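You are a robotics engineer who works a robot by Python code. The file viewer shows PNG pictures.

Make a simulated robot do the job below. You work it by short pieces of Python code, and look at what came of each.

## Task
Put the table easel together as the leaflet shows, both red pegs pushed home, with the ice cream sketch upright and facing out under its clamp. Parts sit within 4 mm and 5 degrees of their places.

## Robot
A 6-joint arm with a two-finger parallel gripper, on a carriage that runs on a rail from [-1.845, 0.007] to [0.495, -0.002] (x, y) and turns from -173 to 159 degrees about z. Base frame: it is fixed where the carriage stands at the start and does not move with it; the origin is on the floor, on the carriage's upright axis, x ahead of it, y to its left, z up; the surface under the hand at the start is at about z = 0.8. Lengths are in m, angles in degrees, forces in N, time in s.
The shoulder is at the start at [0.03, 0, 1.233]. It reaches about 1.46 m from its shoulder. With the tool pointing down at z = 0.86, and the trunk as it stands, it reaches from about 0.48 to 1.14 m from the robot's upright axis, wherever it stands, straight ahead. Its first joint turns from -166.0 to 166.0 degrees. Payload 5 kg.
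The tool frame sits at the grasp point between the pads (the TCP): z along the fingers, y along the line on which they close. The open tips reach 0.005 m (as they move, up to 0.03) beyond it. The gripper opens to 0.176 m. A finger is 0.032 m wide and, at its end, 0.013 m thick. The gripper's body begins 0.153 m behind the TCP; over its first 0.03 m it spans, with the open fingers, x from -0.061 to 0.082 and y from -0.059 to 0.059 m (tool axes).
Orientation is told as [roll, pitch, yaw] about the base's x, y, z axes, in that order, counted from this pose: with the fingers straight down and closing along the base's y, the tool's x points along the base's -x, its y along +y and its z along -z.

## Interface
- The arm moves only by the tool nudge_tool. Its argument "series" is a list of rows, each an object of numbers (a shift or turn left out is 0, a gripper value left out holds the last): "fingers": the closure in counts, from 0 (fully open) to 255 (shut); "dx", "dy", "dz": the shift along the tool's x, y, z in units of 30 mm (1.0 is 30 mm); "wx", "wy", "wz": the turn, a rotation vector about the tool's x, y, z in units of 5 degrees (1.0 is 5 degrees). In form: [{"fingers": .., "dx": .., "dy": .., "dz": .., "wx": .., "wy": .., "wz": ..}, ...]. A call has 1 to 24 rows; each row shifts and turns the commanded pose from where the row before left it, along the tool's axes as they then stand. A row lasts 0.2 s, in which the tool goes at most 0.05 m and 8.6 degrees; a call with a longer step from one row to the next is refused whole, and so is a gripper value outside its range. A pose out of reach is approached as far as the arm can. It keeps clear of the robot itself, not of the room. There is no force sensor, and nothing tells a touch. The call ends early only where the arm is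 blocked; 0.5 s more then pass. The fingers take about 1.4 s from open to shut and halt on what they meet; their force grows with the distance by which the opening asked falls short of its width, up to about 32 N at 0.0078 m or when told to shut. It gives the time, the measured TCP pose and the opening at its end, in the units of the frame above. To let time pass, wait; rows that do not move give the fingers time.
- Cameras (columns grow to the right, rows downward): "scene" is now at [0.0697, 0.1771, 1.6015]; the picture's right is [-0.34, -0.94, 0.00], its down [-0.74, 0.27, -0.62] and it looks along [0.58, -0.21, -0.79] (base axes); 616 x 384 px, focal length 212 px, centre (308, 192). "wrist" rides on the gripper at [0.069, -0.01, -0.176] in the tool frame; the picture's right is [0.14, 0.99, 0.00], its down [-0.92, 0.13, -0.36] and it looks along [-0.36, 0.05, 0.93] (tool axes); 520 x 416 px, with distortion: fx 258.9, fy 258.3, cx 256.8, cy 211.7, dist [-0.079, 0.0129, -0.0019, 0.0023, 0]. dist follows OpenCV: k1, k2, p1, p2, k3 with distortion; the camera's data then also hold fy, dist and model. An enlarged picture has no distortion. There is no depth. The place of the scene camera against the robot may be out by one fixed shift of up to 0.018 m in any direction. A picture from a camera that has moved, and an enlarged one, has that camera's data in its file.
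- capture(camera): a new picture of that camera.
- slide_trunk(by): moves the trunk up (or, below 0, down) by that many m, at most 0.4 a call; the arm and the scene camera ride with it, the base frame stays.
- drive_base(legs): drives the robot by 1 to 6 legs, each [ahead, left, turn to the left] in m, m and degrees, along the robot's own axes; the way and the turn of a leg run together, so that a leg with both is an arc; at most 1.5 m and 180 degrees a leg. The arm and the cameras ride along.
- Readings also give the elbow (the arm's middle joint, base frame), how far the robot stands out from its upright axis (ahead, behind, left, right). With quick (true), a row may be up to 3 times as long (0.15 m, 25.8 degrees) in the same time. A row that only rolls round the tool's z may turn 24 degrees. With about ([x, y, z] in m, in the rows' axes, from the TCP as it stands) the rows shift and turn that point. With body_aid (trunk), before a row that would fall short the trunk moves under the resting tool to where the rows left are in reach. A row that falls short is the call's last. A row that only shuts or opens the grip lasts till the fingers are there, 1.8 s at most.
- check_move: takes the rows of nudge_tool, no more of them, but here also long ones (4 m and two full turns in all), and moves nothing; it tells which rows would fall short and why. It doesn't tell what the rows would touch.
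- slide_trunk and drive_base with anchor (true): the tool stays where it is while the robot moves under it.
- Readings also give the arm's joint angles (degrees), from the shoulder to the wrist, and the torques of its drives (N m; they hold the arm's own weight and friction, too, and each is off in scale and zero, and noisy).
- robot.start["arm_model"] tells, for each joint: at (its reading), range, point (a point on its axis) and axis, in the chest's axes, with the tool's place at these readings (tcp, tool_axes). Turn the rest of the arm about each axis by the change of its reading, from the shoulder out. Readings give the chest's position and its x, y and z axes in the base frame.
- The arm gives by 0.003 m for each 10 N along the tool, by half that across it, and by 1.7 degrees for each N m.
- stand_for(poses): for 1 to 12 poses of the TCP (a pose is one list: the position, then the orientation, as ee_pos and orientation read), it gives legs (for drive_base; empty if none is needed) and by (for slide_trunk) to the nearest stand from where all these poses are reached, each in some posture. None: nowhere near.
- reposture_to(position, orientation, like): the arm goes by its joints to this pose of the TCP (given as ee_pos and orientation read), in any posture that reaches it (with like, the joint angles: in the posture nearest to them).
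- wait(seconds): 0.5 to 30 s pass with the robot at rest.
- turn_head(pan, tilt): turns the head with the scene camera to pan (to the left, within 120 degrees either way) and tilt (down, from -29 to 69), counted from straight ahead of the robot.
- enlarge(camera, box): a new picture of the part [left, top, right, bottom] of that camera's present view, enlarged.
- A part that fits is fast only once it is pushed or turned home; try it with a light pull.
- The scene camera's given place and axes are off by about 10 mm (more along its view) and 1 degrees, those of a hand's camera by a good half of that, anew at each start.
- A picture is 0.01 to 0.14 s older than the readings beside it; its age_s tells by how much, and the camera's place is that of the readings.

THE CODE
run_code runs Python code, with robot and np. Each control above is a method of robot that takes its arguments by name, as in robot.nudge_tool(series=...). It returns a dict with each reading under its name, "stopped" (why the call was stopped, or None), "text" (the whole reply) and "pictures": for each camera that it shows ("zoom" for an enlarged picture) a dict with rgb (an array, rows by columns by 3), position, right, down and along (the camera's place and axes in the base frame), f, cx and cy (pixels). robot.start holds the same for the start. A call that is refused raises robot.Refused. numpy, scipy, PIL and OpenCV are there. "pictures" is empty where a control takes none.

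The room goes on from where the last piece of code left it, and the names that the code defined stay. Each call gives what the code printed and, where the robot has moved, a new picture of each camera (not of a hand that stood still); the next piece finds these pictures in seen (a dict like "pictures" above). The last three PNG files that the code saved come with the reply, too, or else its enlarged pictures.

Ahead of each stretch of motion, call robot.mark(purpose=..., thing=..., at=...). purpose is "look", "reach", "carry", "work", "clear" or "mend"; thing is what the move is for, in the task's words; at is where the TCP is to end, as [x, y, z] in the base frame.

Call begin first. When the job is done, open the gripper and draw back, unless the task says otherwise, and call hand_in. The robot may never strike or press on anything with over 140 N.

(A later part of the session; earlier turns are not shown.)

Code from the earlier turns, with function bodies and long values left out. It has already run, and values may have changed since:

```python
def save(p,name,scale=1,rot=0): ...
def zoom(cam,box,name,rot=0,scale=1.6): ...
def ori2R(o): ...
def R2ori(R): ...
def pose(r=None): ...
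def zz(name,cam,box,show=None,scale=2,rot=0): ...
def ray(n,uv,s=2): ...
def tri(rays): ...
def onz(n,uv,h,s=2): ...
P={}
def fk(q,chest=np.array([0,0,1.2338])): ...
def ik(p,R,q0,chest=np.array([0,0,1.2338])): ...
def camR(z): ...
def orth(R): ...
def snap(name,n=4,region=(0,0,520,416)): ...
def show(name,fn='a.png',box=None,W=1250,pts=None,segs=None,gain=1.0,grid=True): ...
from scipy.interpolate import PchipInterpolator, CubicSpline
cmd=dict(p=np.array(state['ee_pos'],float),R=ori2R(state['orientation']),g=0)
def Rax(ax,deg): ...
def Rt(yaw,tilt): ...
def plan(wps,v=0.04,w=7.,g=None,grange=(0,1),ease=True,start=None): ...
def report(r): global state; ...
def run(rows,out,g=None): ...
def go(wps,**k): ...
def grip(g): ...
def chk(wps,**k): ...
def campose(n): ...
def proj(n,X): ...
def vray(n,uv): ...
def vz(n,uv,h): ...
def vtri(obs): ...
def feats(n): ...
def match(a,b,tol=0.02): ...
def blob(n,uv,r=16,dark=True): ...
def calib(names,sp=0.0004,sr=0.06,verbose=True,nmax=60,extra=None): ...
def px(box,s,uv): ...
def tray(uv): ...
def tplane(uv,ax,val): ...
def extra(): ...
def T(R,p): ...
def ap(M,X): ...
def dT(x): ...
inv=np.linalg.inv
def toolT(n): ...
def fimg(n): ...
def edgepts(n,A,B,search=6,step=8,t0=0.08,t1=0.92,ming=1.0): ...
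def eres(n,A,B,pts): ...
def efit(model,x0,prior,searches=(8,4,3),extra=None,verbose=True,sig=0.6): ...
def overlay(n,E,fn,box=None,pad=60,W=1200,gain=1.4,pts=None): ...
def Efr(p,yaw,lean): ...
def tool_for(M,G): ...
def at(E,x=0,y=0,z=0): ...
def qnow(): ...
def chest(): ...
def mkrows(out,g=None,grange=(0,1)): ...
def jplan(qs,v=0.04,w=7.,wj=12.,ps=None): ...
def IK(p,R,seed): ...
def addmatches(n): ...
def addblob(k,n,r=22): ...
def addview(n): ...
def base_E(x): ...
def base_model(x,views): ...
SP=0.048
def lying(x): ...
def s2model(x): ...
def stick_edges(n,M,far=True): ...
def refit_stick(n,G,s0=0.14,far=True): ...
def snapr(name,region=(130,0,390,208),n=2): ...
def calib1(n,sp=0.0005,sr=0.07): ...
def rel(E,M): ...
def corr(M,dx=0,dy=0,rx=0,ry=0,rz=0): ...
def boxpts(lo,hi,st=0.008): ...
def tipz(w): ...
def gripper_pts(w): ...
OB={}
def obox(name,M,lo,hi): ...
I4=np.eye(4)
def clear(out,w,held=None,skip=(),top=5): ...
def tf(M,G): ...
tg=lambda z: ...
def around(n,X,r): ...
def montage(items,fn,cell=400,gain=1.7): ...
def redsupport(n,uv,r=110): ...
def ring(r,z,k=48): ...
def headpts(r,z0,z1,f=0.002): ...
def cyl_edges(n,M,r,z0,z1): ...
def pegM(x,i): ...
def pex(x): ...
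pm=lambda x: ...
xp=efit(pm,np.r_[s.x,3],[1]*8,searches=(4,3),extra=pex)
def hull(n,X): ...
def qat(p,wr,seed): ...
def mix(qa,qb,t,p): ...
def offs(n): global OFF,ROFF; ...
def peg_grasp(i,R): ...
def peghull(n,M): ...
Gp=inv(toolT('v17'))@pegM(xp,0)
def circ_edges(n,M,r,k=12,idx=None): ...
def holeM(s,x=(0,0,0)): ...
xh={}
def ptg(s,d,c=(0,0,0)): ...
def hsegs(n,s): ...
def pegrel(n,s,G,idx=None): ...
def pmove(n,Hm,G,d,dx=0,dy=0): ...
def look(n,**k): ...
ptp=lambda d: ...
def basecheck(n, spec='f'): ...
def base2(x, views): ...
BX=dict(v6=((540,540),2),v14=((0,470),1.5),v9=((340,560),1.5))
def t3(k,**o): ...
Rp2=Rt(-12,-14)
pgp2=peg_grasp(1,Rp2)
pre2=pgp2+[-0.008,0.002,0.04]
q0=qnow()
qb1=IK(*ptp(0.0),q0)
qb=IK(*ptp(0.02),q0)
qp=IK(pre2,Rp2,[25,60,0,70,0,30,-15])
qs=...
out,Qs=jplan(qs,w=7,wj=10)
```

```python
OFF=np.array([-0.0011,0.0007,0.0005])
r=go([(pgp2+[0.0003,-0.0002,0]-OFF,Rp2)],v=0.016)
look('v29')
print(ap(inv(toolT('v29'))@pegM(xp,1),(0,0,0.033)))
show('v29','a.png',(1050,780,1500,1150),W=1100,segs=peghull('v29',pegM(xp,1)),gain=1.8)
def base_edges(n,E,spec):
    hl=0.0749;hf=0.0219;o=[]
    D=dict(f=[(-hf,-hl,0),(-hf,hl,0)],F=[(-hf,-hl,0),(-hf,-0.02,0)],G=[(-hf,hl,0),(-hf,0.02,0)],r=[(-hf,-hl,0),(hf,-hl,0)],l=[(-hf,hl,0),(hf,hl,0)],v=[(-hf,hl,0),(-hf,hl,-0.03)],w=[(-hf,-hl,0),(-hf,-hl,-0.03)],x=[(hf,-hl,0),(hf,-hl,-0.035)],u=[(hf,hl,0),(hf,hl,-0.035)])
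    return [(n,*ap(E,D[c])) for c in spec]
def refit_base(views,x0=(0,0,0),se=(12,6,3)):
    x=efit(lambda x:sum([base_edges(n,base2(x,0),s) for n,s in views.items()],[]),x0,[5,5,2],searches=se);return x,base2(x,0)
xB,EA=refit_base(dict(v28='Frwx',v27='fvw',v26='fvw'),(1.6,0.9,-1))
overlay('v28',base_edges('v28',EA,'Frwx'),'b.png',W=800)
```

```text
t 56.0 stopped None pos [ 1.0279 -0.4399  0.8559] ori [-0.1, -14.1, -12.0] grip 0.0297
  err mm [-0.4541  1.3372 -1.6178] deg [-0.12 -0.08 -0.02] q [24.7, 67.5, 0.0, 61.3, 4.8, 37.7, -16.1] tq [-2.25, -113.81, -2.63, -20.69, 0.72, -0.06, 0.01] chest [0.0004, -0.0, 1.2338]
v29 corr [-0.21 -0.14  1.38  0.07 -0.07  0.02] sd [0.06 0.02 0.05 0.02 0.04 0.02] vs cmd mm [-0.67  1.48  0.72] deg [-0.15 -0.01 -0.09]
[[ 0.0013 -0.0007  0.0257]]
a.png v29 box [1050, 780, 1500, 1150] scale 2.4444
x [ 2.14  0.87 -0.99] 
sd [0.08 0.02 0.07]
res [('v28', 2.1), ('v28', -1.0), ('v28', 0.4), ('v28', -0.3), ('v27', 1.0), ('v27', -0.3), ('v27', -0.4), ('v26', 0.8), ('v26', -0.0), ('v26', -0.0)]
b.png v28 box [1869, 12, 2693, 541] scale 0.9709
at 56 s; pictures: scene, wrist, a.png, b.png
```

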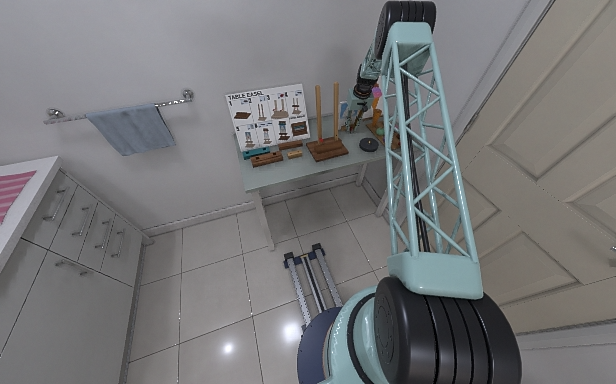

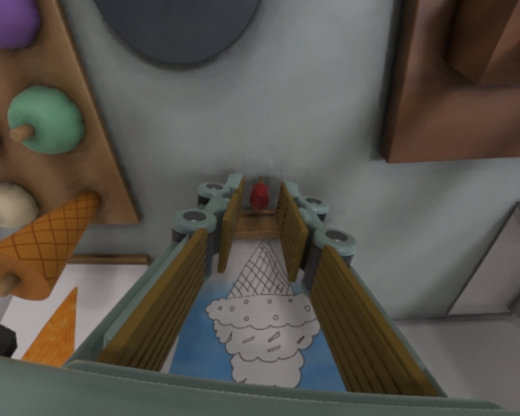

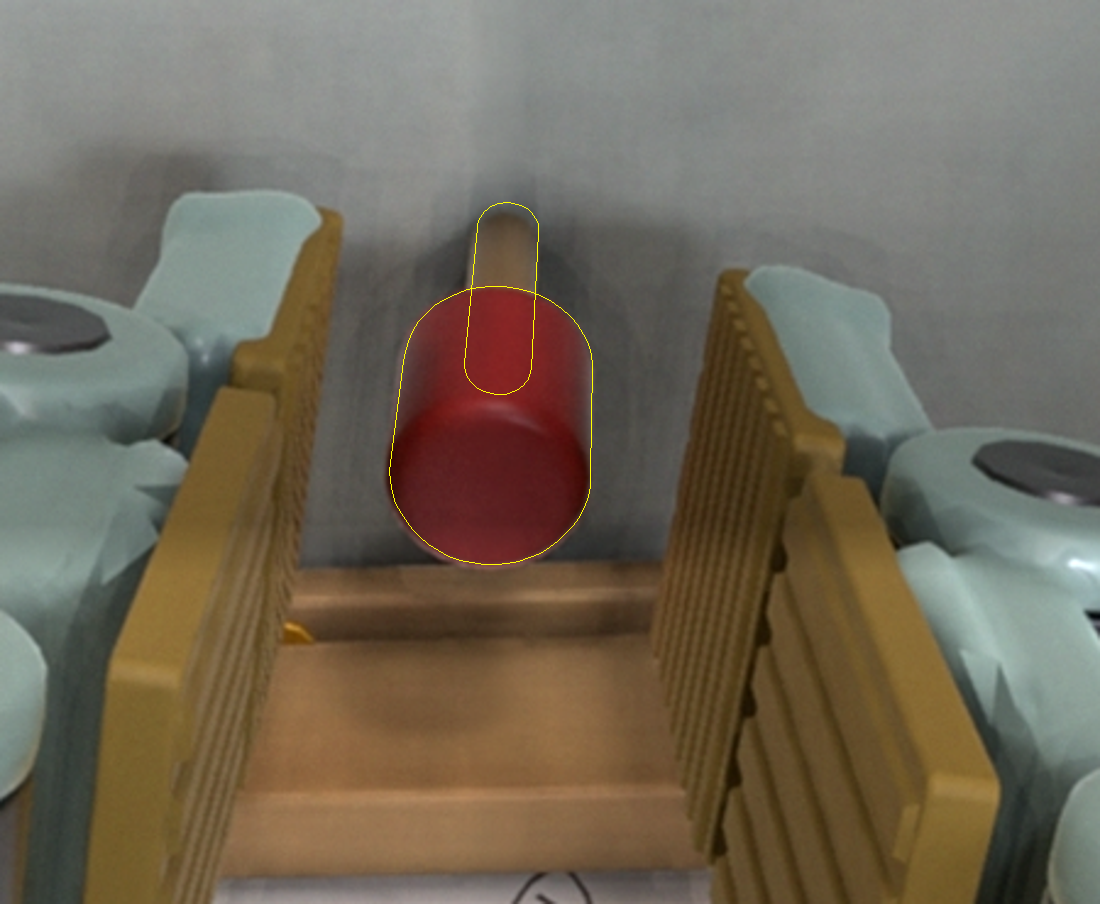

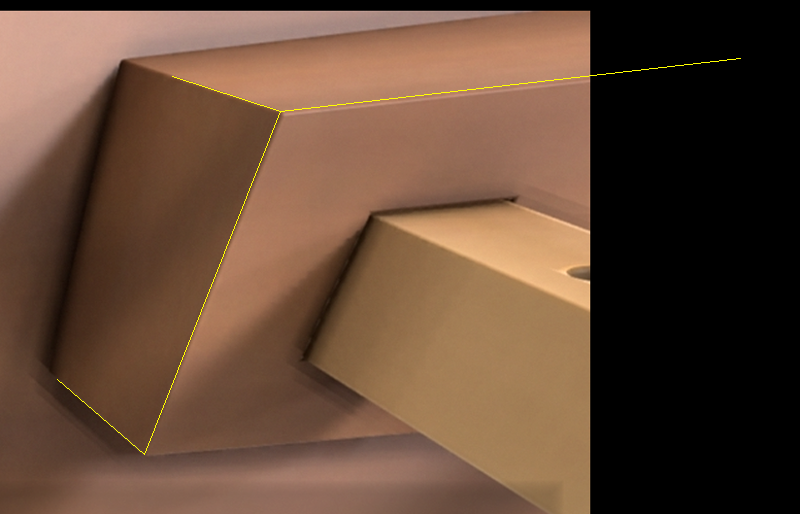

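```python
r=grip(255)
look('v30')
def easel_obs():
    obox('upR',at(EA,0,-SP,-0.04),[-.009,-.009,0],[.011,.009,0.335]);obox('upL',at(EA,0,SP,-0.04),[-.009,-.009,0],[.011,.009,0.335]);obox('block',EA,[-0.022,-0.075,-0.05],[0.022,0.075,0])
    obox('pegL',holeM(1,xh[1]),[-.008,-.008,-0.03],[.008,.008,0.017])
easel_obs()
Mp=pegM(xp,1)@T(Rax([0,0,1],-12),[0.0003,0,0]);Gp2=inv(toolT('v30'))@Mp;Gp2[1,3]=Gp[1,3];print(Gp2)
show('v30','a.png',(1170,780,1370,1040),W=800,segs=peghull('v30',toolT('v30')@Gp2),gain=2)
xh[-1]=efit(lambda x:sum([circ_edges(n,holeM(-1,x),x[3]*1e-3) for n in['v25','v26','v27']],[]),[0.6,0,0,3.2],[0.2,1,1,0.1],searches=(5,3))
OFF=np.array([-0.0009,0.0,0.0013])
def ptg(s,d,c=(0,0,0)): return tf(holeM(s,xh[s][:3]+c)@T(np.eye(3),[0,0,d]),Gp2)
q0=qnow();qe=IK(*ptg(-1,0.010),[30,75,0,120,-35,-105,-10]);qe1=IK(*ptg(-1,0.035),qe);print(qe1,qe)
q1=IK(cmd['p']+[-0.006,0,0.05],cmd['R'],q0)
qs=[q1,mix(q1,qe1,0.35,(0.935,-0.415,0.945)),mix(q1,qe1,0.72,(0.84,-0.34,0.935)),qe1,qe]
out,Qs=jplan(qs,w=7,wj=10)
for (p,R),q in zip(out,Qs): print(p,q.round(0))
pegpts=ap(Gp2,np.r_[ring(0.003,0,8),ring(0.008,0.024,8)])
OB.pop('peg2',None)
clear(out[1:],0.016);clear(out[1:],0.016,held=pegpts);clear([ptg(-1,-0.0225)],0.016)
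print(robot.check_move(series=mkrows(out))['text'])
```

```text
t 56.8 stopped None pos [ 1.0278 -0.4398  0.8563] ori [-0.1, -14.1, -12.0] grip 0.0161
  err mm [-0.5541  1.4372 -1.2178] deg [-0.12 -0.08 -0.02] q [24.7, 67.4, 0.0, 61.4, 4.8, 37.5, -16.1] tq [-2.6, -113.19, -3.68, -20.73, 0.72, -0.06, -0.01] chest [0.0003, 0.0001, 1.2338]
v30 corr [ 0.11 -0.4   0.78  0.07 -0.04  0.02] sd [0.07 0.02 0.05 0.02 0.04 0.02] vs cmd mm [-0.41  1.33  0.49] deg [-0.17 -0.04 -0.1 ]
[[-0.97    0.001  -0.2433  0.0093]
 [ 0.0017  1.     -0.0028 -0.0001]
 [ 0.2433 -0.0031 -0.97    0.0575]
 [ 0.      0.      0.      1.    ]]
a.png v30 box [1170, 780, 1370, 1040] scale 4.0
x [0.58 0.01 0.54 3.15] 
sd [0.2  0.09 0.12 0.02]
res [('v25', 0.2), ('v25', 0.1), ('v25', 0.2), ('v25', -0.2), ('v25', -0.3), ('v25', -0.2), ('v25', 0.1), ('v25', 0.2), ('v25', -0.1), ('v25', -0.1), ('v25', 0.0), ('v25', 0.2), ('v26', -0.0), ('v26', -0.1), ('v26', 0.1), ('v26', 0.1), ('v26', -0.0), ('v26', 0.0), ('v26', 0.2), ('v26', 0.3), ('v26', -0.3), ('v26', -0.2), ('v26', -0.2), ('v26', 0.0), ('v27', 0.1), ('v27', -0.1), ('v27', 0.0), ('v27', -0.1), ('v27', -0.2), ('v27', -0.1), ('v27', 0.1), ('v27', 0.2), ('v27', -0.2), ('v27', -0.1), ('v27', -0.0), ('v27', 0.1)]
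[  32.2495   74.9422    0.      120.6276  -34.8299 -105.2234   -8.7651] [  30.9018   75.1173    0.      117.9793  -33.1013 -103.3586   -7.0538]
[ 1.0266 -0.4411  0.8766] [ 25.  66.   0.  61.   5.  39. -16.]
[ 1.0212 -0.4415  0.9145] [ 25.  63.   0.  63.   5.  39. -16.]
[ 1.006  -0.4468  0.941 ] [ 25.  59.   0.  71.   3.  32. -16.]
[ 0.9898 -0.4487  0.9477] [ 25.  56.   0.  79.  -0.  22. -15.]
[ 0.9735 -0.4452  0.95  ] [ 25.  54.   0.  86.  -3.  12. -15.]
[ 0.9571 -0.4363  0.9504] [ 25.  52.   0.  93.  -5.   3. -14.]
[ 0.9414 -0.4225  0.948 ] [ 25.  51.   0.  99.  -8.  -7. -14.]
[ 0.9257 -0.4061  0.9391] [ 25.  51.   0. 105. -10. -16. -13.]
[ 0.9008 -0.3909  0.9259] [ 26.  52.   0. 110. -13. -26. -13.]
[ 0.8724 -0.3762  0.9149] [ 27.  53.   0. 116. -16. -36. -12.]
[ 0.848  -0.3619  0.9105] [ 29.  54.   0. 120. -18. -45. -12.]
[ 0.8348 -0.3495  0.916 ] [ 30.  55.   0. 124. -21. -55. -11.]
[ 0.8383 -0.3408  0.9321] [ 31.  56.   0. 125. -23. -64. -11.]
[ 0.8484 -0.3327  0.945 ] [ 31.  58.   0. 125. -26. -72. -11.]
[ 0.8515 -0.3201  0.9435] [ 31.  62.   0. 125. -28. -81. -10.]
[ 0.8473 -0.306   0.9338] [ 32.  66.   0. 124. -31. -90. -10.]
[ 0.8373 -0.2932  0.9197] [ 32.  71.   0. 123. -33. -99. -10.]
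[ 0.8391 -0.2901  0.9063] [  32.   75.    0.  120.  -35. -105.   -8.]
[ 0.8578 -0.289   0.9021] [  31.   75.    0.  118.  -33. -103.   -7.]
clearance mm [('block', 26.2, 17), ('upR', 33.6, 17), ('sketch', 35.2, 0), ('stand', 41.2, 8), ('plate', 55.0, 9)]
clearance mm [('upR', 8.3, 17), ('block', 26.5, 17), ('stand', 31.0, 7), ('skhold', 45.5, 0), ('sketch', 49.1, 0)]
clearance mm [('upR', 1.1, 0), ('block', 12.8, 0), ('table', 40.2, 0), ('plate', 51.8, 0), ('pegL', 56.2, 0)]
every row is in reach
at 57 s; pictures: scene, wrist, a.png
```

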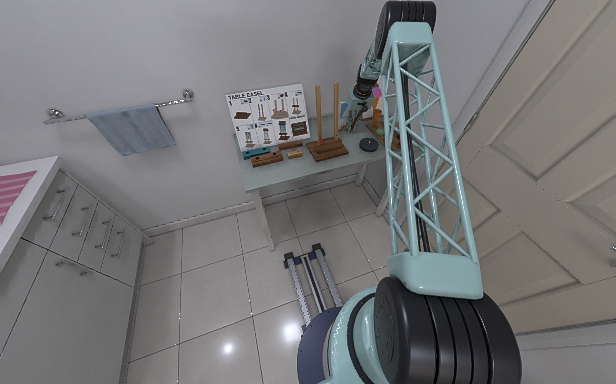

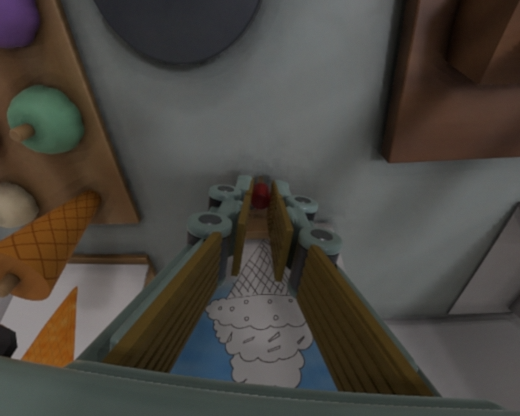

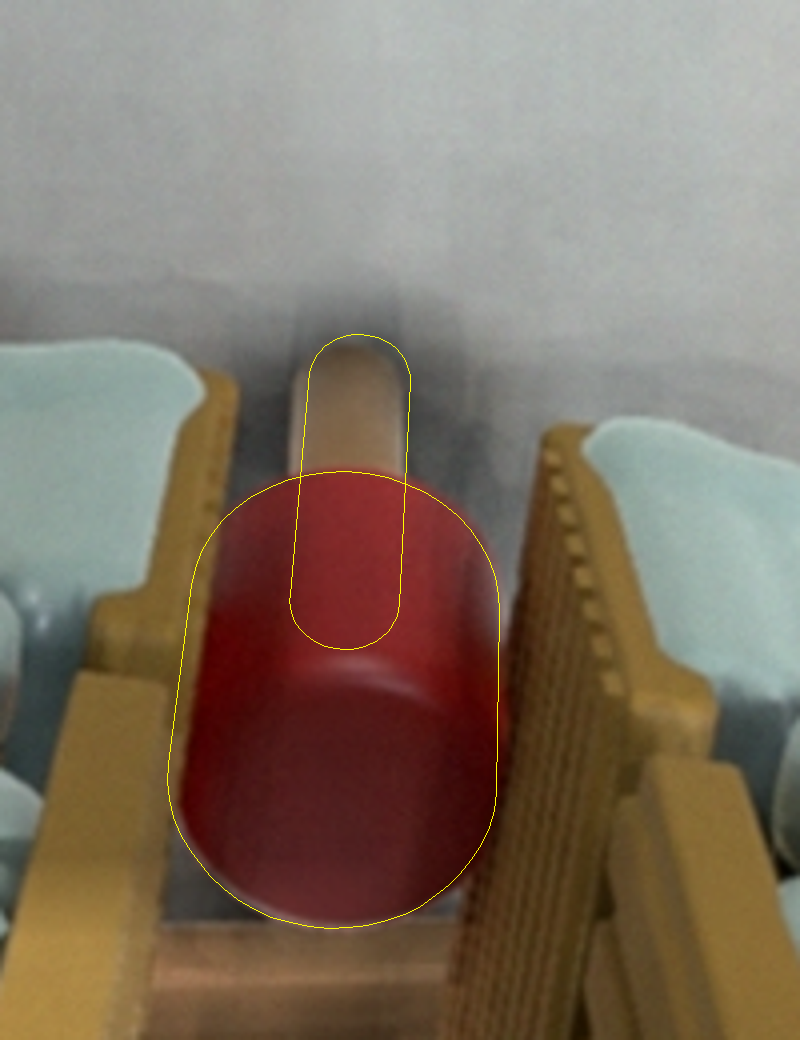

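```python
def cpath(qa,qb,mids,N=12,ts=None):
    "joint waypoints from qa to qb: wrist joints linear, TCP on a smooth curve through mids"
    ps=np.array([fk(qa,chest())[0]]+[np.array(m,float) for m in mids]+[fk(qb,chest())[0]])
    ts=np.linspace(0,1,len(ps)) if ts is None else np.r_[0,ts,1]
    c=PchipInterpolator(ts,ps);return [mix(qa,qb,t,c(t)) for t in np.linspace(0,1,N+1)[1:-1]]+[qb]
qs=[q1]+cpath(q1,qe1,[(0.96,-0.425,0.94),(0.855,-0.35,0.935)])+[qe]
out,Qs=jplan(qs,w=7,wj=10)
print(np.array([p for p,R in out]).T)
clear(out[1:],0.016);clear(out[1:],0.016,held=pegpts)
robot.mark(purpose='carry',thing='second red peg',at=list(ptg(-1,0.01)[0]))
r=run(mkrows(out),out)
look('v31')
Hm=pegrel('v31',-1,Gp2)
show('v31','b.png',(1170,780,1370,1040),W=800,segs=peghull('v31',toolT('v31')@Gp2)+hsegs('v31',-1),gain=2)
show('v31','a.png',(1000,600,2000,1200),gain=2)
```

```text
[[ 1.0251  1.0203  1.0114  0.9996  0.9861  0.9717  0.9547  0.9328  0.9061  0.8803  0.8621  0.8517  0.8458  0.8397  0.8361  0.8318  0.8387  0.8578]
 [-0.4415 -0.441  -0.44   -0.4375 -0.434  -0.4289 -0.4227 -0.4118 -0.3952 -0.3764 -0.3591 -0.3443 -0.3313 -0.3183 -0.3076 -0.2943 -0.2904 -0.289 ]
 [ 0.8771  0.9154  0.9192  0.9281  0.935   0.9387  0.94    0.9395  0.9384  0.9365  0.9363  0.9345  0.9308  0.9251  0.919   0.9115  0.9072  0.9021]]
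clearance mm [('block', 26.2, 16), ('upR', 33.6, 16), ('sketch', 35.9, 0), ('stand', 56.4, 6), ('plate', 60.7, 16)]
clearance mm [('upR', 8.3, 16), ('block', 26.5, 16), ('stand', 43.2, 7), ('skhold', 46.3, 0), ('sketch', 49.6, 0)]
t 61.0 stopped None pos [ 0.8572 -0.2898  0.9048] ori [175.0, -87.6, -173.6] grip 0.0161
  err mm [-0.5531 -0.8424  2.6878] deg [ 0.15 -0.07  0.17] q [31.2, 74.9, 0.0, 118.1, -33.5, -103.2, -6.9] tq [-3.03, -91.36, -3.03, -0.17, 0.16, -1.71, 0.12] chest [0.0003, 0.0001, 1.2339]
v31 corr [-1.24 -0.44  0.   -0.1  -0.07  0.05] sd [0.06 0.08 0.08 0.   0.02 0.01] vs cmd mm [-1.81 -1.29  2.84] deg [ 0.11 -0.1   0.19]
hole shift [-0.    0.    0.07]
peg rel hole (array([ 1.34, -1.07, 11.25]), array([ 0.2 , -0.1 , -0.06]))
b.png v31 box [1170, 780, 1370, 1040] scale 4.0
a.png v31 box [1000, 600, 2000, 1200] scale 1.25
at 61 s; pictures: scene, wrist, b.png, a.png
```

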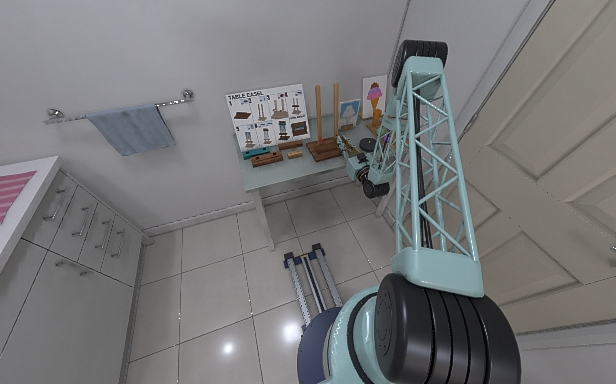

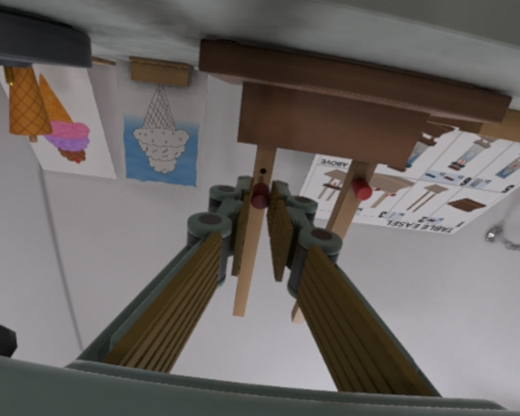

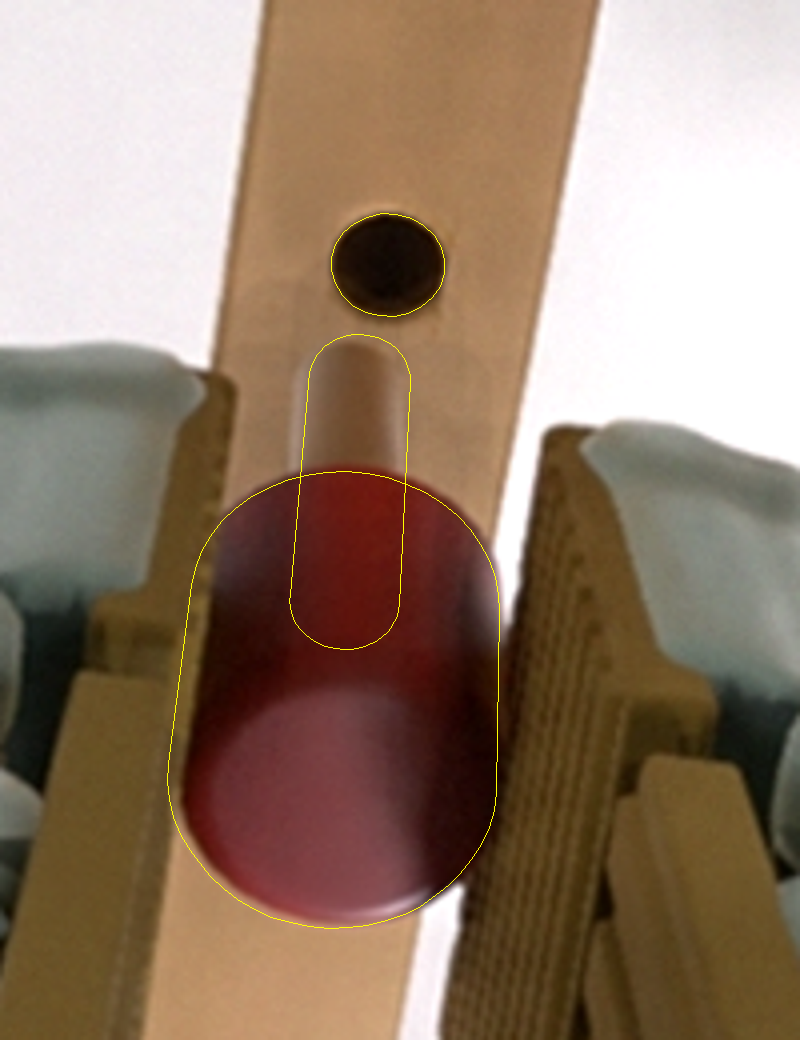

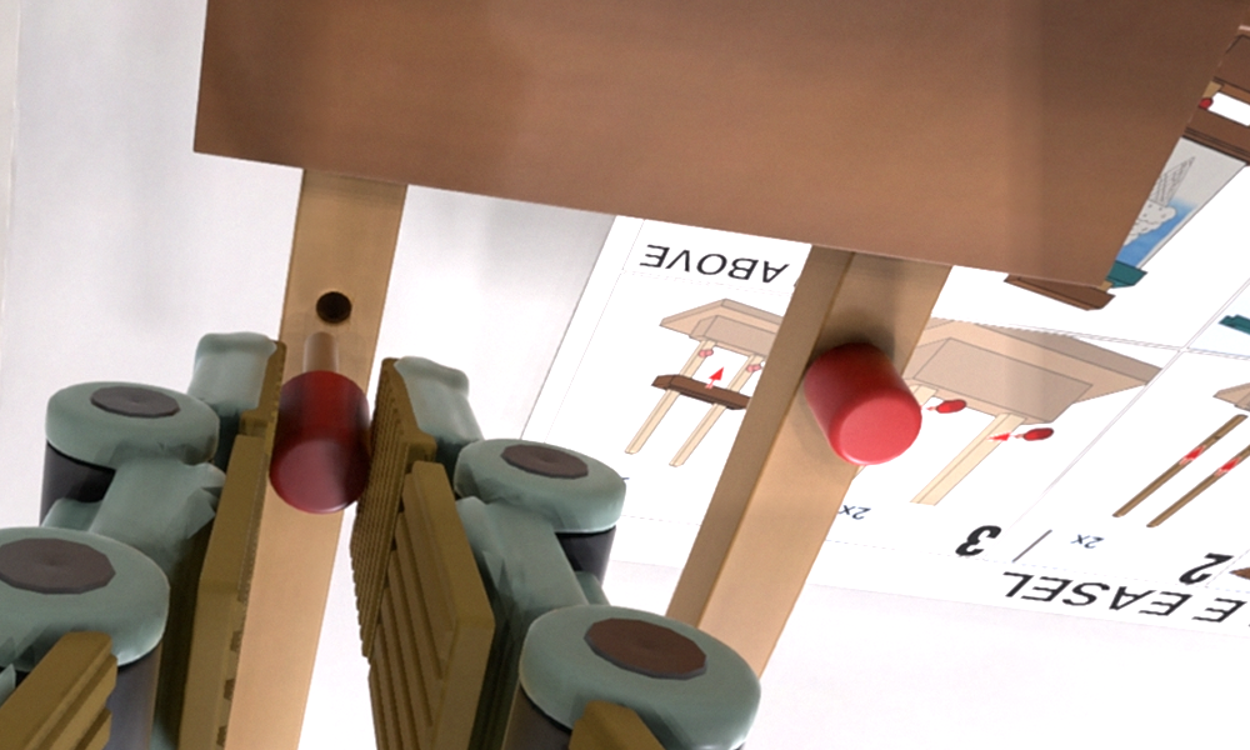

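```python
Gp2=Gp2@dT([0,-0.5,0,-0.7,0,0])
print(ap(Gp2,[(0,0,0),(0,0,0.04)]))
OFF=np.array([-0.0011,-0.0003,0.0015])
robot.mark(purpose='work',thing='second red peg into its hole',at=list(ptg(-1,-0.023)[0]))
r=go([tf(Hm@T(np.eye(3),[0,0,0.0015]),Gp2)],v=0.006)
look('v32')
Hm=pegrel('v32',-1,Gp2,idx=[3,4,5,6,7,8])
show('v32','b.png',(1170,780,1370,1040),W=800,segs=peghull('v32',toolT('v32')@Gp2)+hsegs('v32',-1),gain=2)
show('v32','a.png',(1170,780,1370,1040),W=800,gain=2.3)
```

```text
[[ 0.0093 -0.0006  0.0575]
 [-0.0005 -0.0002  0.0187]]
t 61.7 stopped None pos [ 0.8662 -0.2891  0.9005] ori [175.4, -87.4, -173.4] grip 0.0161
  err mm [-0.0868 -0.4427  0.249 ] deg [ 0.01 -0.27  0.09] q [30.9, 75.2, 0.0, 116.8, -33.8, -102.5, -6.4] tq [-3.59, -94.04, -2.69, -0.87, 0.32, -1.8, 0.1] chest [0.0003, -0.0002, 1.2338]
v32 corr [-1.17 -0.37  0.66 -0.12  0.08 -0.29] sd [0.07 0.09 0.07 0.   0.02 0.02] vs cmd mm [-1.52 -0.62  1.35] deg [-0.09 -0.18 -0.19]
hole shift [ 0.   -0.12 -0.06]
peg rel hole (array([ 0.07, -0.39,  1.9 ]), array([-0.21, -0.18,  0.05]))
b.png v32 box [1170, 780, 1370, 1040] scale 4.0
a.png v32 box [1170, 780, 1370, 1040] scale 4.0
at 62 s; pictures: scene, wrist, b.png, a.png
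```

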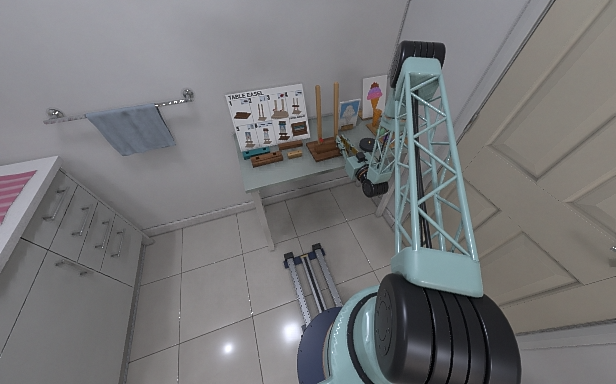

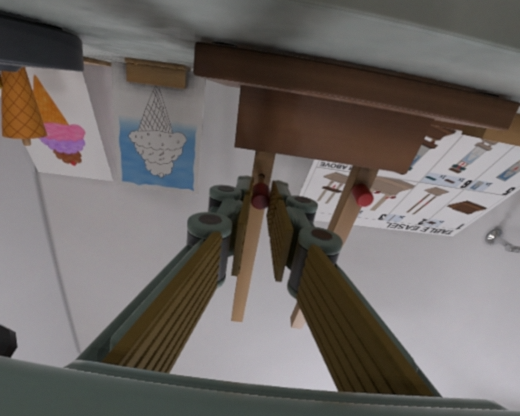

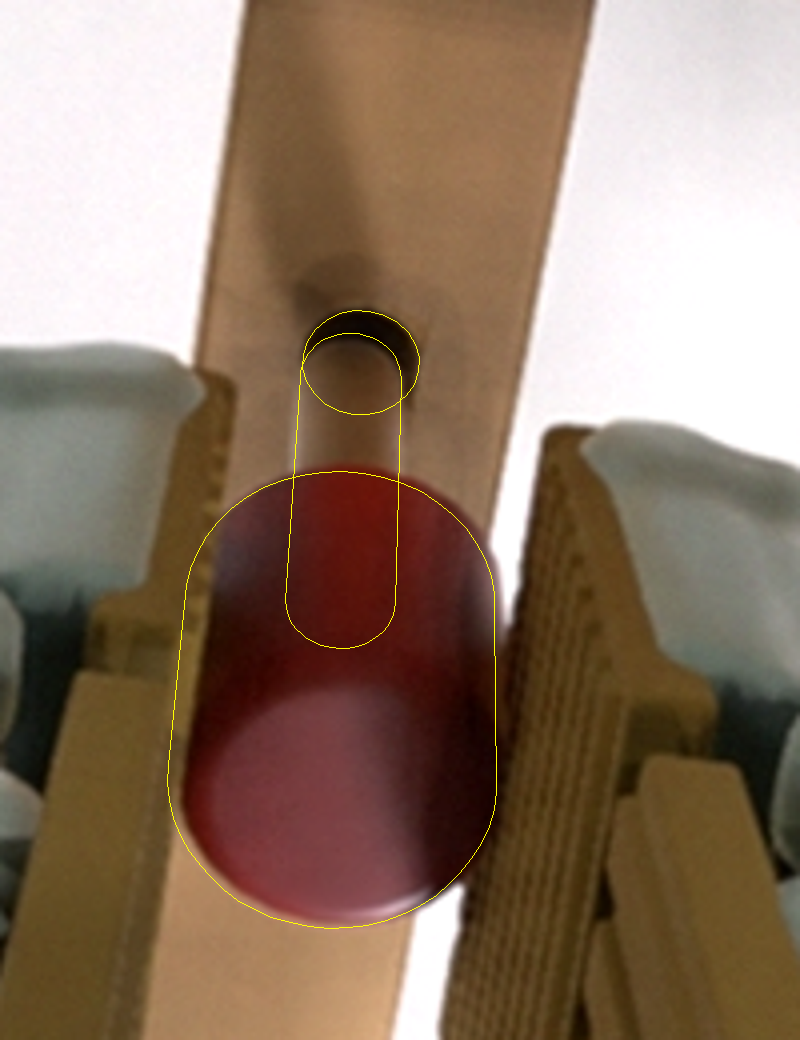

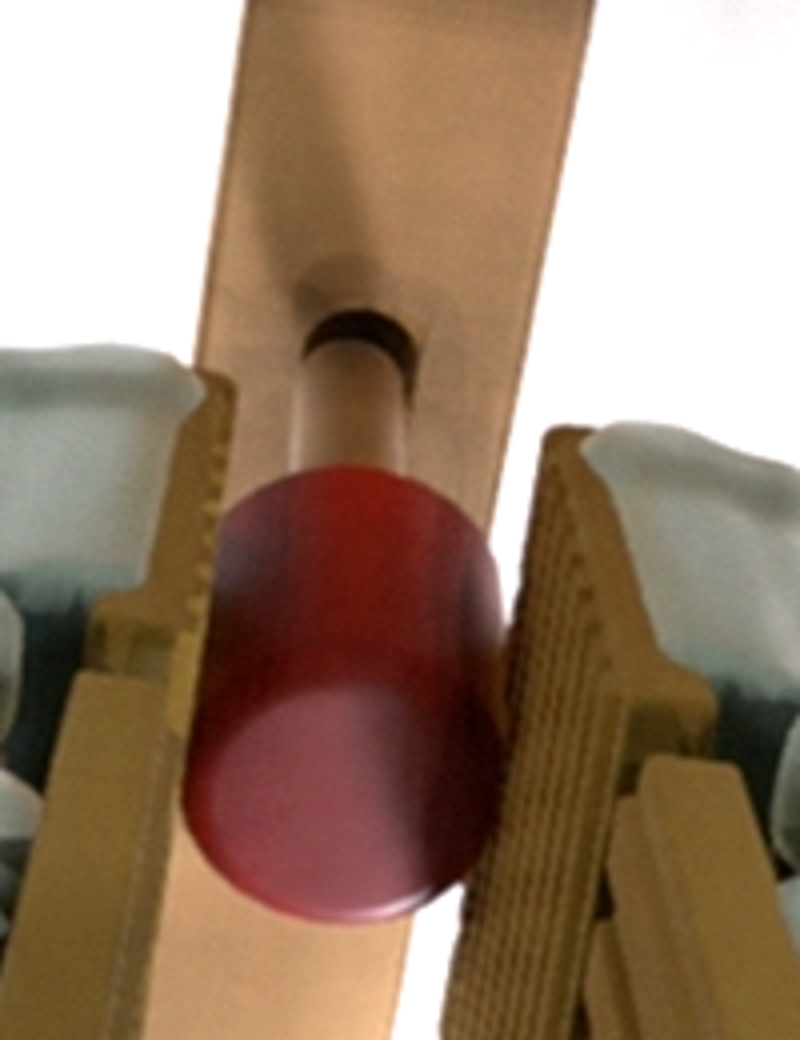

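```python
Hm2=Hm.copy();Rk=cmd['R'].copy()
ptp=lambda d:(pmove('v32',Hm2,Gp2,d,-0.0001,-0.0001)[0],Rk)
r=go([ptp(-0.004)],v=0.003)
look('v33');e=rel(Hm2,toolT('v33')@Gp2);print(e)
show('v33','a.png',(1170,780,1370,1040),W=800,segs=peghull('v33',toolT('v33')@Gp2)+hsegs('v33',-1),gain=2)
print(refit_base(dict(v32='fvw',v31='fvw'),xB)[0],refit_base(dict(v33='fvw'),xB)[0])
```

```text
t 62.5 stopped None pos [ 0.8724 -0.289   0.8997] ori [176.4, -87.5, -174.3] grip 0.0161
  err mm [ 0.3548 -0.5688  0.6391] deg [-0.04 -0.18  0.19] q [30.6, 75.2, 0.0, 116.2, -33.4, -102.0, -6.1] tq [-2.72, -93.44, -3.63, -0.43, 0.12, -1.58, -0.07] chest [0.0004, 0.0001, 1.2338]
v33 corr [-1.56 -0.41  0.73  0.07 -0.06  0.15] sd [0.07 0.08 0.07 0.   0.02 0.01] vs cmd mm [-1.79 -0.11  1.3 ] deg [-0.07 -0.16  0.16]
(array([-0.04,  0.57, -3.74]), array([ 0.14, -0.16,  0.1 ]))
a.png v33 box [1170, 780, 1370, 1040] scale 4.0
x [ 1.51  0.54 -1.71] 
sd [0.22 0.07 0.21]
res [('v32', -0.0), ('v32', -0.4), ('v32', -0.1), ('v31', 0.5), ('v31', 0.1), ('v31', 0.2)]
x [ 1.77  0.67 -1.54] 
sd [0.25 0.08 0.24]
res [('v33', 0.1), ('v33', -0.1), ('v33', 0.1)]
[ 1.5054  0.5395 -1.7099] [ 1.7709  0.671  -1.5435]
at 63 s; pictures: scene, wrist, a.png
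```

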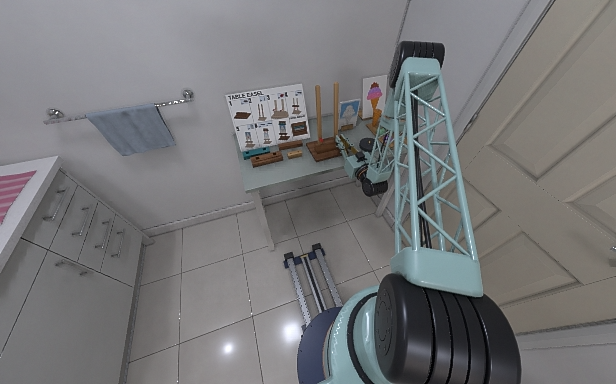

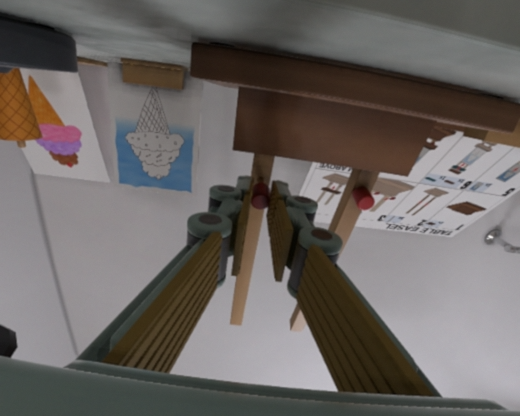

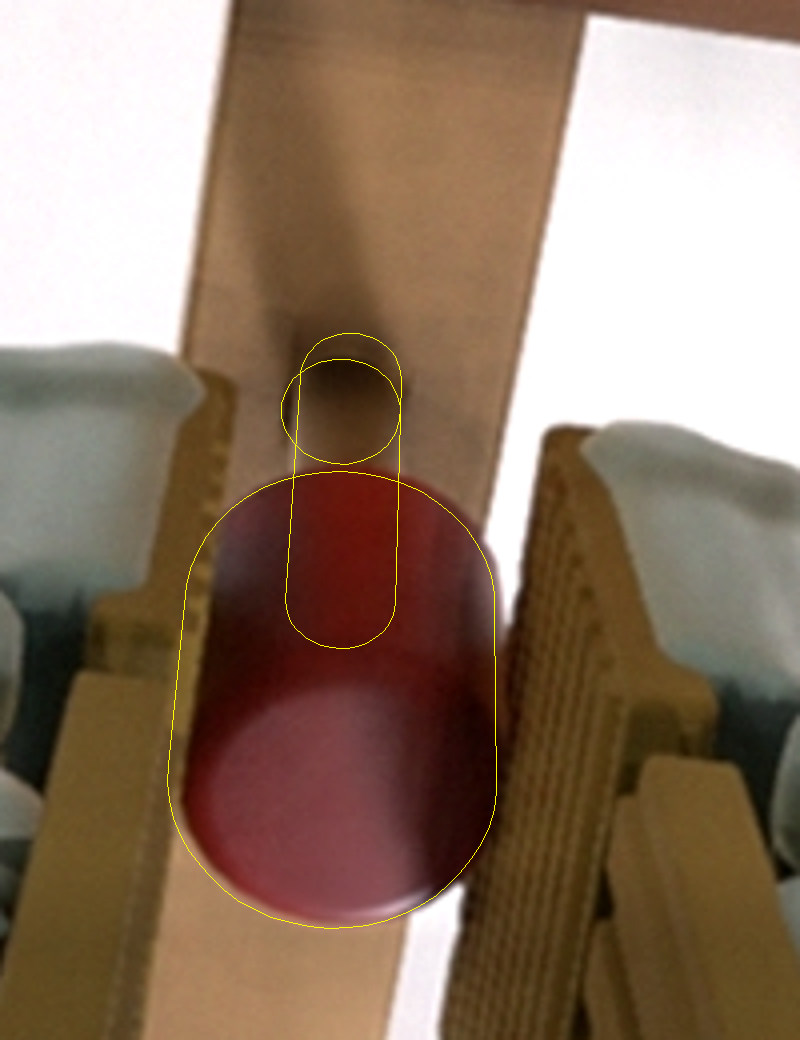

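```python
ptp=lambda d:(pmove('v32',Hm2,Gp2,d,-0.0002,-0.0004)[0],Rk)
r=go([ptp(-0.0268)],v=0.0045)
look('v34');e=rel(Hm2,toolT('v34')@Gp2);print(e)
show('v34','a.png',(1170,780,1370,1040),W=800,segs=peghull('v34',toolT('v34')@Gp2)+hsegs('v34',-1),gain=2)
print(refit_base(dict(v34='fvw'),xB)[0])
z=zz('s6','scene',[308,128,358,163],'b.png')
```

```text
t 64.2 stopped None pos [ 0.8913 -0.2892  0.897 ] ori [175.9, -87.4, -173.6] grip 0.0161
  err mm [-3.0467 -1.016   2.6851] deg [-0.01 -0.28  0.39] q [29.6, 75.5, 0.0, 113.7, -32.3, -100.4, -4.7] tq [-4.09, -93.0, -3.55, -3.69, 0.63, -0.78, 0.15] chest [-0.0001, 0.0002, 1.2339]
v34 corr [-0.45 -0.02 -0.87  0.01 -0.04  0.16] sd [0.06 0.06 0.06 0.   0.02 0.01] vs cmd mm [-2.79  0.05  1.99] deg [-0.04 -0.29  0.18]
(array([  0.47,   0.48, -25.41]), array([ 0.17, -0.29,  0.08]))
a.png v34 box [1170, 780, 1370, 1040] scale 4.0
x [ 2.69  0.47 -1.21] 
sd [0.2  0.06 0.19]
res [('v34', 0.2), ('v34', 0.0), ('v34', 0.1)]
[ 2.6912  0.4709 -1.2055]
at 64 s; pictures: scene, wrist, a.png, b.png
```

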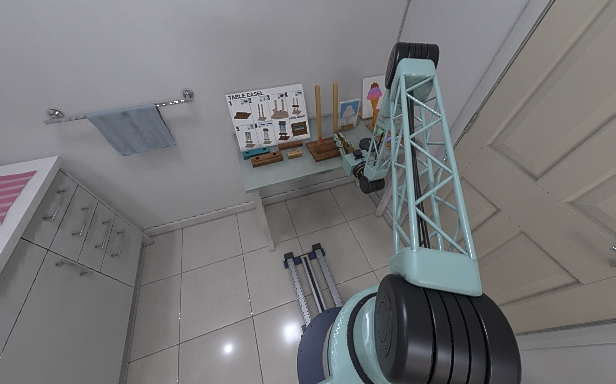

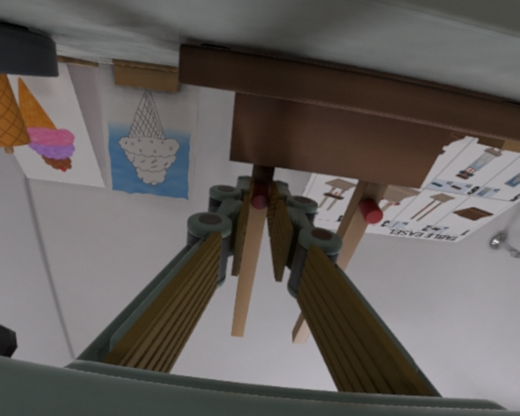

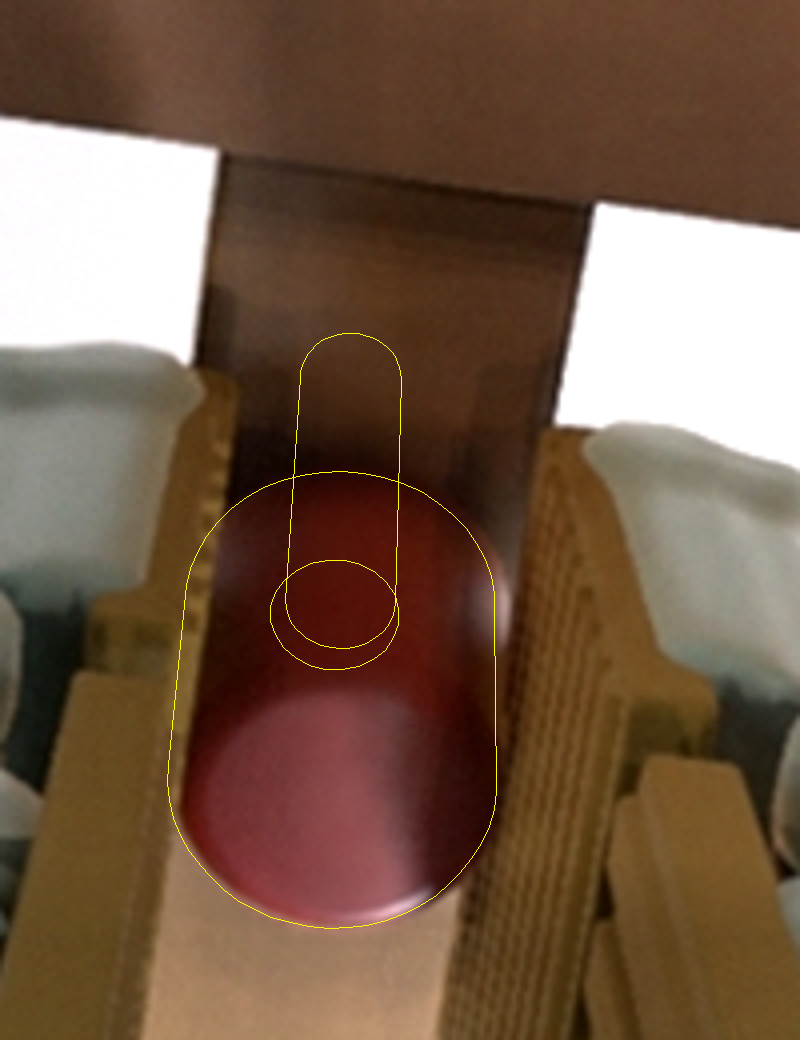

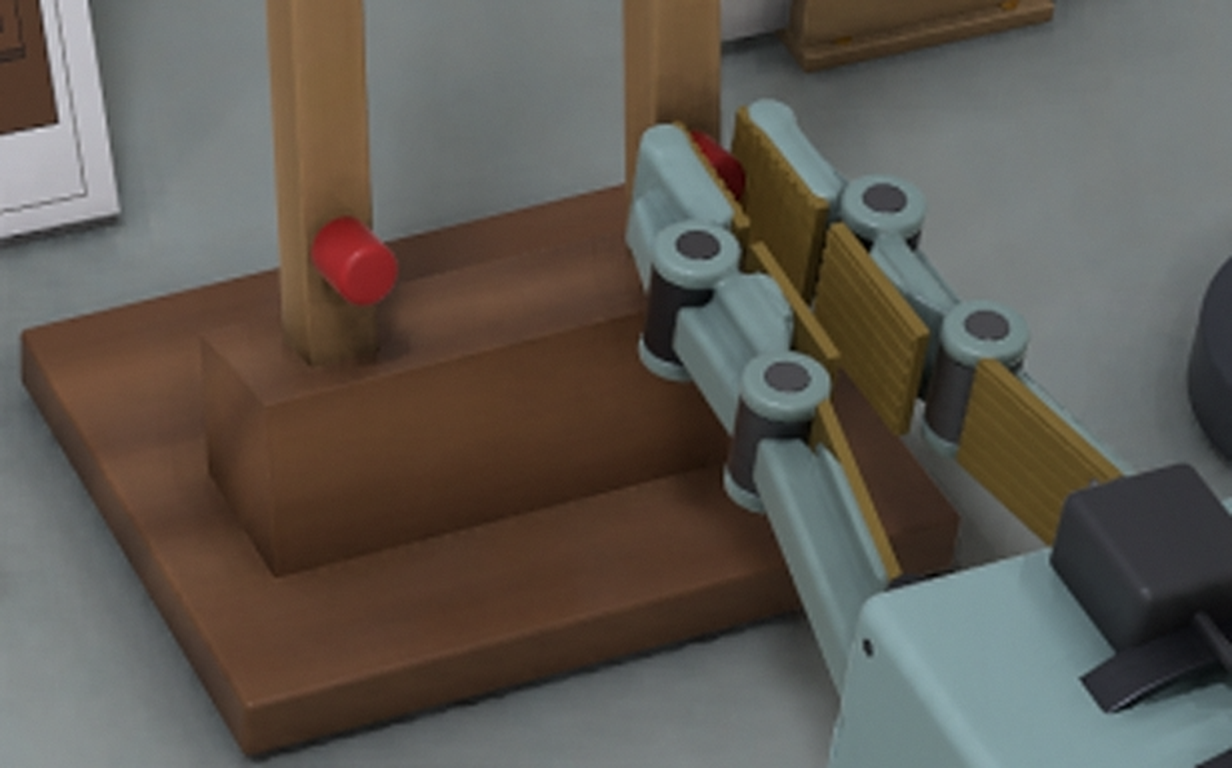

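```python
def barM(x): return T(Rax([0,0,1],x[3]),np.array(x[:3])*1e-3)
def bar_edges(n,M,d,spec):
    hw,sp,hl,xf,xb_,th=np.array(d)*1e-3;o=[]
    def L(a,b): o.append((n,*ap(M,[a,b])))
    for ch,s in(('L',1),('R',-1)):
        if ch in spec:
            c=[(-hw,s*sp-hw,0),(-hw,s*sp+hw,0),(hw,s*sp+hw,0),(hw,s*sp-hw,0)]
            for i in range(4): L(c[i],c[(i+1)%4])
    if 'f' in spec: L((-xf,-hl,0),(-xf,hl,0))
    if 'b' in spec: L((xb_,-hl,0),(xb_,hl,0))
    if 'l' in spec: L((-xf,hl,0),(xb_,hl,0))
    if 'r' in spec: L((-xf,-hl,0),(xb_,-hl,0))
    if 'F' in spec: L((-xf,-hl,-th),(-xf,hl,-th))
    return o
sv=dict(v0='LRfblr',v2='Ll',v3='LRfbl',v4='LRfblr',v5='LRfbr',v11='Ll',v15='LRfblr',v16='LRfbr')
sm=lambda x:sum([bar_edges(n,barM(x),list(x[4:9])+[26],s) for n,s in sv.items()],[])
xsh=efit(sm,[966.9,107.4,825.5,0.9,9.4,48,85,40,18],[2,2,2,1,1,1,2,2,2],searches=(8,4,3))
overlay('v15',sm(xsh),'a.png')
tv=dict(v0='LRfblr',v2='LRfbl',v3='LRfblr',v4='LRfblr',v5='Rr',v11='LRfblr',v15='LRfbl',v16='LRfblr')
tm=lambda x:sum([bar_edges(n,barM(x),list(x[4:9])+[24],s) for n,s in tv.items()],[])
xte=efit(tm,[1030.8,151.6,824,-0.9,9.4,48,75,27,18],[2,2,2,1,1,1,2,2,2],searches=(8,4,3))
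overlay('v15',tm(xte),'b.png')
ov=dict(v0='fblr',v1='fblr',v5='fblr',v6='fblr',v8='flr',v13='flr')
om=lambda x:sum([bar_edges(n,barM(x),[9.4,48,x[4],x[5],x[5],24],s) for n,s in ov.items()],[])
xto=efit(om,[1030,-49,823.5,-3.7,70,17],[2,2,2,1,2,2],searches=(8,4,3))
overlay('v6',om(xto),'c.png')
```

```text
x [966.88 107.51 825.36   1.11   9.58  48.07  84.96  40.02  18.07] 
sd [0.03 0.02 0.04 0.02 0.01 0.02 0.03 0.04 0.04]
res [('v0', 0.1), ('v0', 0.1), ('v0', 0.1), ('v0', 0.0), ('v0', -0.1), ('v0', -0.1), ('v0', 0.0), ('v0', 0.2), ('v0', -0.5), ('v0', -0.1), ('v0', 0.1), ('v0', 0.2), ('v2', -0.4), ('v2', -0.1), ('v2', 0.2), ('v2', 0.1), ('v2', -0.1), ('v3', 0.2), ('v3', -0.3), ('v3', -0.2), ('v3', 0.4), ('v3', -0.0), ('v3', -0.4), ('v3', -0.1), ('v3', 0.4), ('v3', 0.1), ('v3', 0.1), ('v3', -0.1), ('v4', 0.2), ('v4', -0.2), ('v4', -0.2), ('v4', 0.2), ('v4', -0.1), ('v4', 0.4), ('v4', 0.0), ('v4', 0.1), ('v4', -0.1), ('v4', 0.2), ('v4', 0.1), ('v4', 0.9), ('v5', 0.7), ('v5', -0.0), ('v5', -0.3), ('v5', 0.0), ('v5', 0.5), ('v5', -0.2), ('v5', -0.1), ('v5', 0.2), ('v5', 0.3), ('v5', 0.3), ('v5', -0.2), ('v11', -0.2), ('v11', -0.3), ('v11', 0.1), ('v11', 0.1), ('v11', -0.1), ('v15', -0.1), ('v15', 0.2), ('v15', 0.2), ('v15', -0.1), ('v15', -0.1), ('v15', -0.4), ('v15', 0.2), ('v15', -0.0), ('v15', -0.7), ('v15', -0.3), ('v15', 0.7), ('v15', -0.5), ('v16', -0.0), ('v16', 0.9), ('v16', -0.0), ('v16', -0.7), ('v16', -0.1), ('v16', 0.3), ('v16', -0.1), ('v16', -0.3), ('v16', 0.1), ('v16', -0.0), ('v16', 0.1)]
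a.png v15 box [1480, 687, 2369, 1126] scale 1.3498
x [1030.97  152.02  823.29   -0.27    9.55   48.07   74.93   27.55   17.98] 
sd [0.04 0.03 0.04 0.02 0.01 0.02 0.03 0.04 0.04]
res [('v0', -0.1), ('v0', 0.2), ('v0', 0.2), ('v0', -0.1), ('v0', -0.1), ('v0', 0.1), ('v0', 0.3), ('v0', -0.1), ('v0', -0.3), ('v0', -0.2), ('v0', 0.3), ('v0', 0.4), ('v2', -0.1), ('v2', -0.1), ('v2', 0.3), ('v2', 0.1), ('v2', -0.1), ('v2', 0.1), ('v2', 0.1), ('v2', -0.1), ('v2', -0.3), ('v2', -0.4), ('v2', 0.1), ('v3', 0.3), ('v3', -0.2), ('v3', -0.1), ('v3', 0.3), ('v3', 0.3), ('v3', -0.5), ('v3', -0.1), ('v3', 0.4), ('v3', 0.1), ('v3', 0.0), ('v3', 0.0), ('v3', -0.3), ('v4', 0.2), ('v4', -0.2), ('v4', -0.2), ('v4', 0.2), ('v4', -0.1), ('v4', -0.1), ('v4', 0.1), ('v4', -0.1), ('v4', -0.0), ('v4', 0.8), ('v4', 0.1), ('v4', 1.3), ('v5', 0.3), ('v5', -0.0), ('v5', 0.1), ('v5', 0.0), ('v5', 0.2), ('v11', -0.0), ('v11', -0.3), ('v11', 0.0), ('v11', 0.2), ('v11', -0.3), ('v11', -0.6), ('v11', 0.1), ('v11', -0.1), ('v11', 0.1), ('v11', -0.2), ('v11', -0.0), ('v11', -0.2), ('v15', -0.0), ('v15', -0.1), ('v15', 0.1), ('v15', 0.1), ('v15', 0.0), ('v15', -0.3), ('v15', 0.0), ('v15', 0.1), ('v15', 0.2), ('v15', -0.3), ('v15', 0.2), ('v16', 0.1), ('v16', 0.5), ('v16', 0.1), ('v16', -0.3), ('v16', 0.2), ('v16', 0.2), ('v16', 0.0), ('v16', -0.2), ('v16', -0.0), ('v16', 0.4), ('v16', 0.9), ('v16', 0.5)]
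b.png v15 box [1618, 1012, 2342, 1355] scale 1.6575
x [1030.05  -48.87  823.58   -3.48   69.83   16.96] 
sd [0.08 0.06 0.09 0.07 0.04 0.05]
res [('v0', 0.1), ('v0', -0.0), ('v0', -0.2), ('v0', 0.1), ('v1', -0.0), ('v1', -0.2), ('v1', -0.9), ('v1', 0.2), ('v5', -0.1), ('v5', -0.1), ('v5', 0.4), ('v5', 1.4), ('v6', 0.0), ('v6', 0.3), ('v6', 0.2), ('v6', -0.1), ('v8', -0.1), ('v8', 0.2), ('v8', -0.1), ('v13', 0.1), ('v13', -0.1), ('v13', -0.2)]
c.png v6 box [1700, 435, 2319, 677] scale 1.9386
at 64 s; pictures: a.png, b.png, c.png
```

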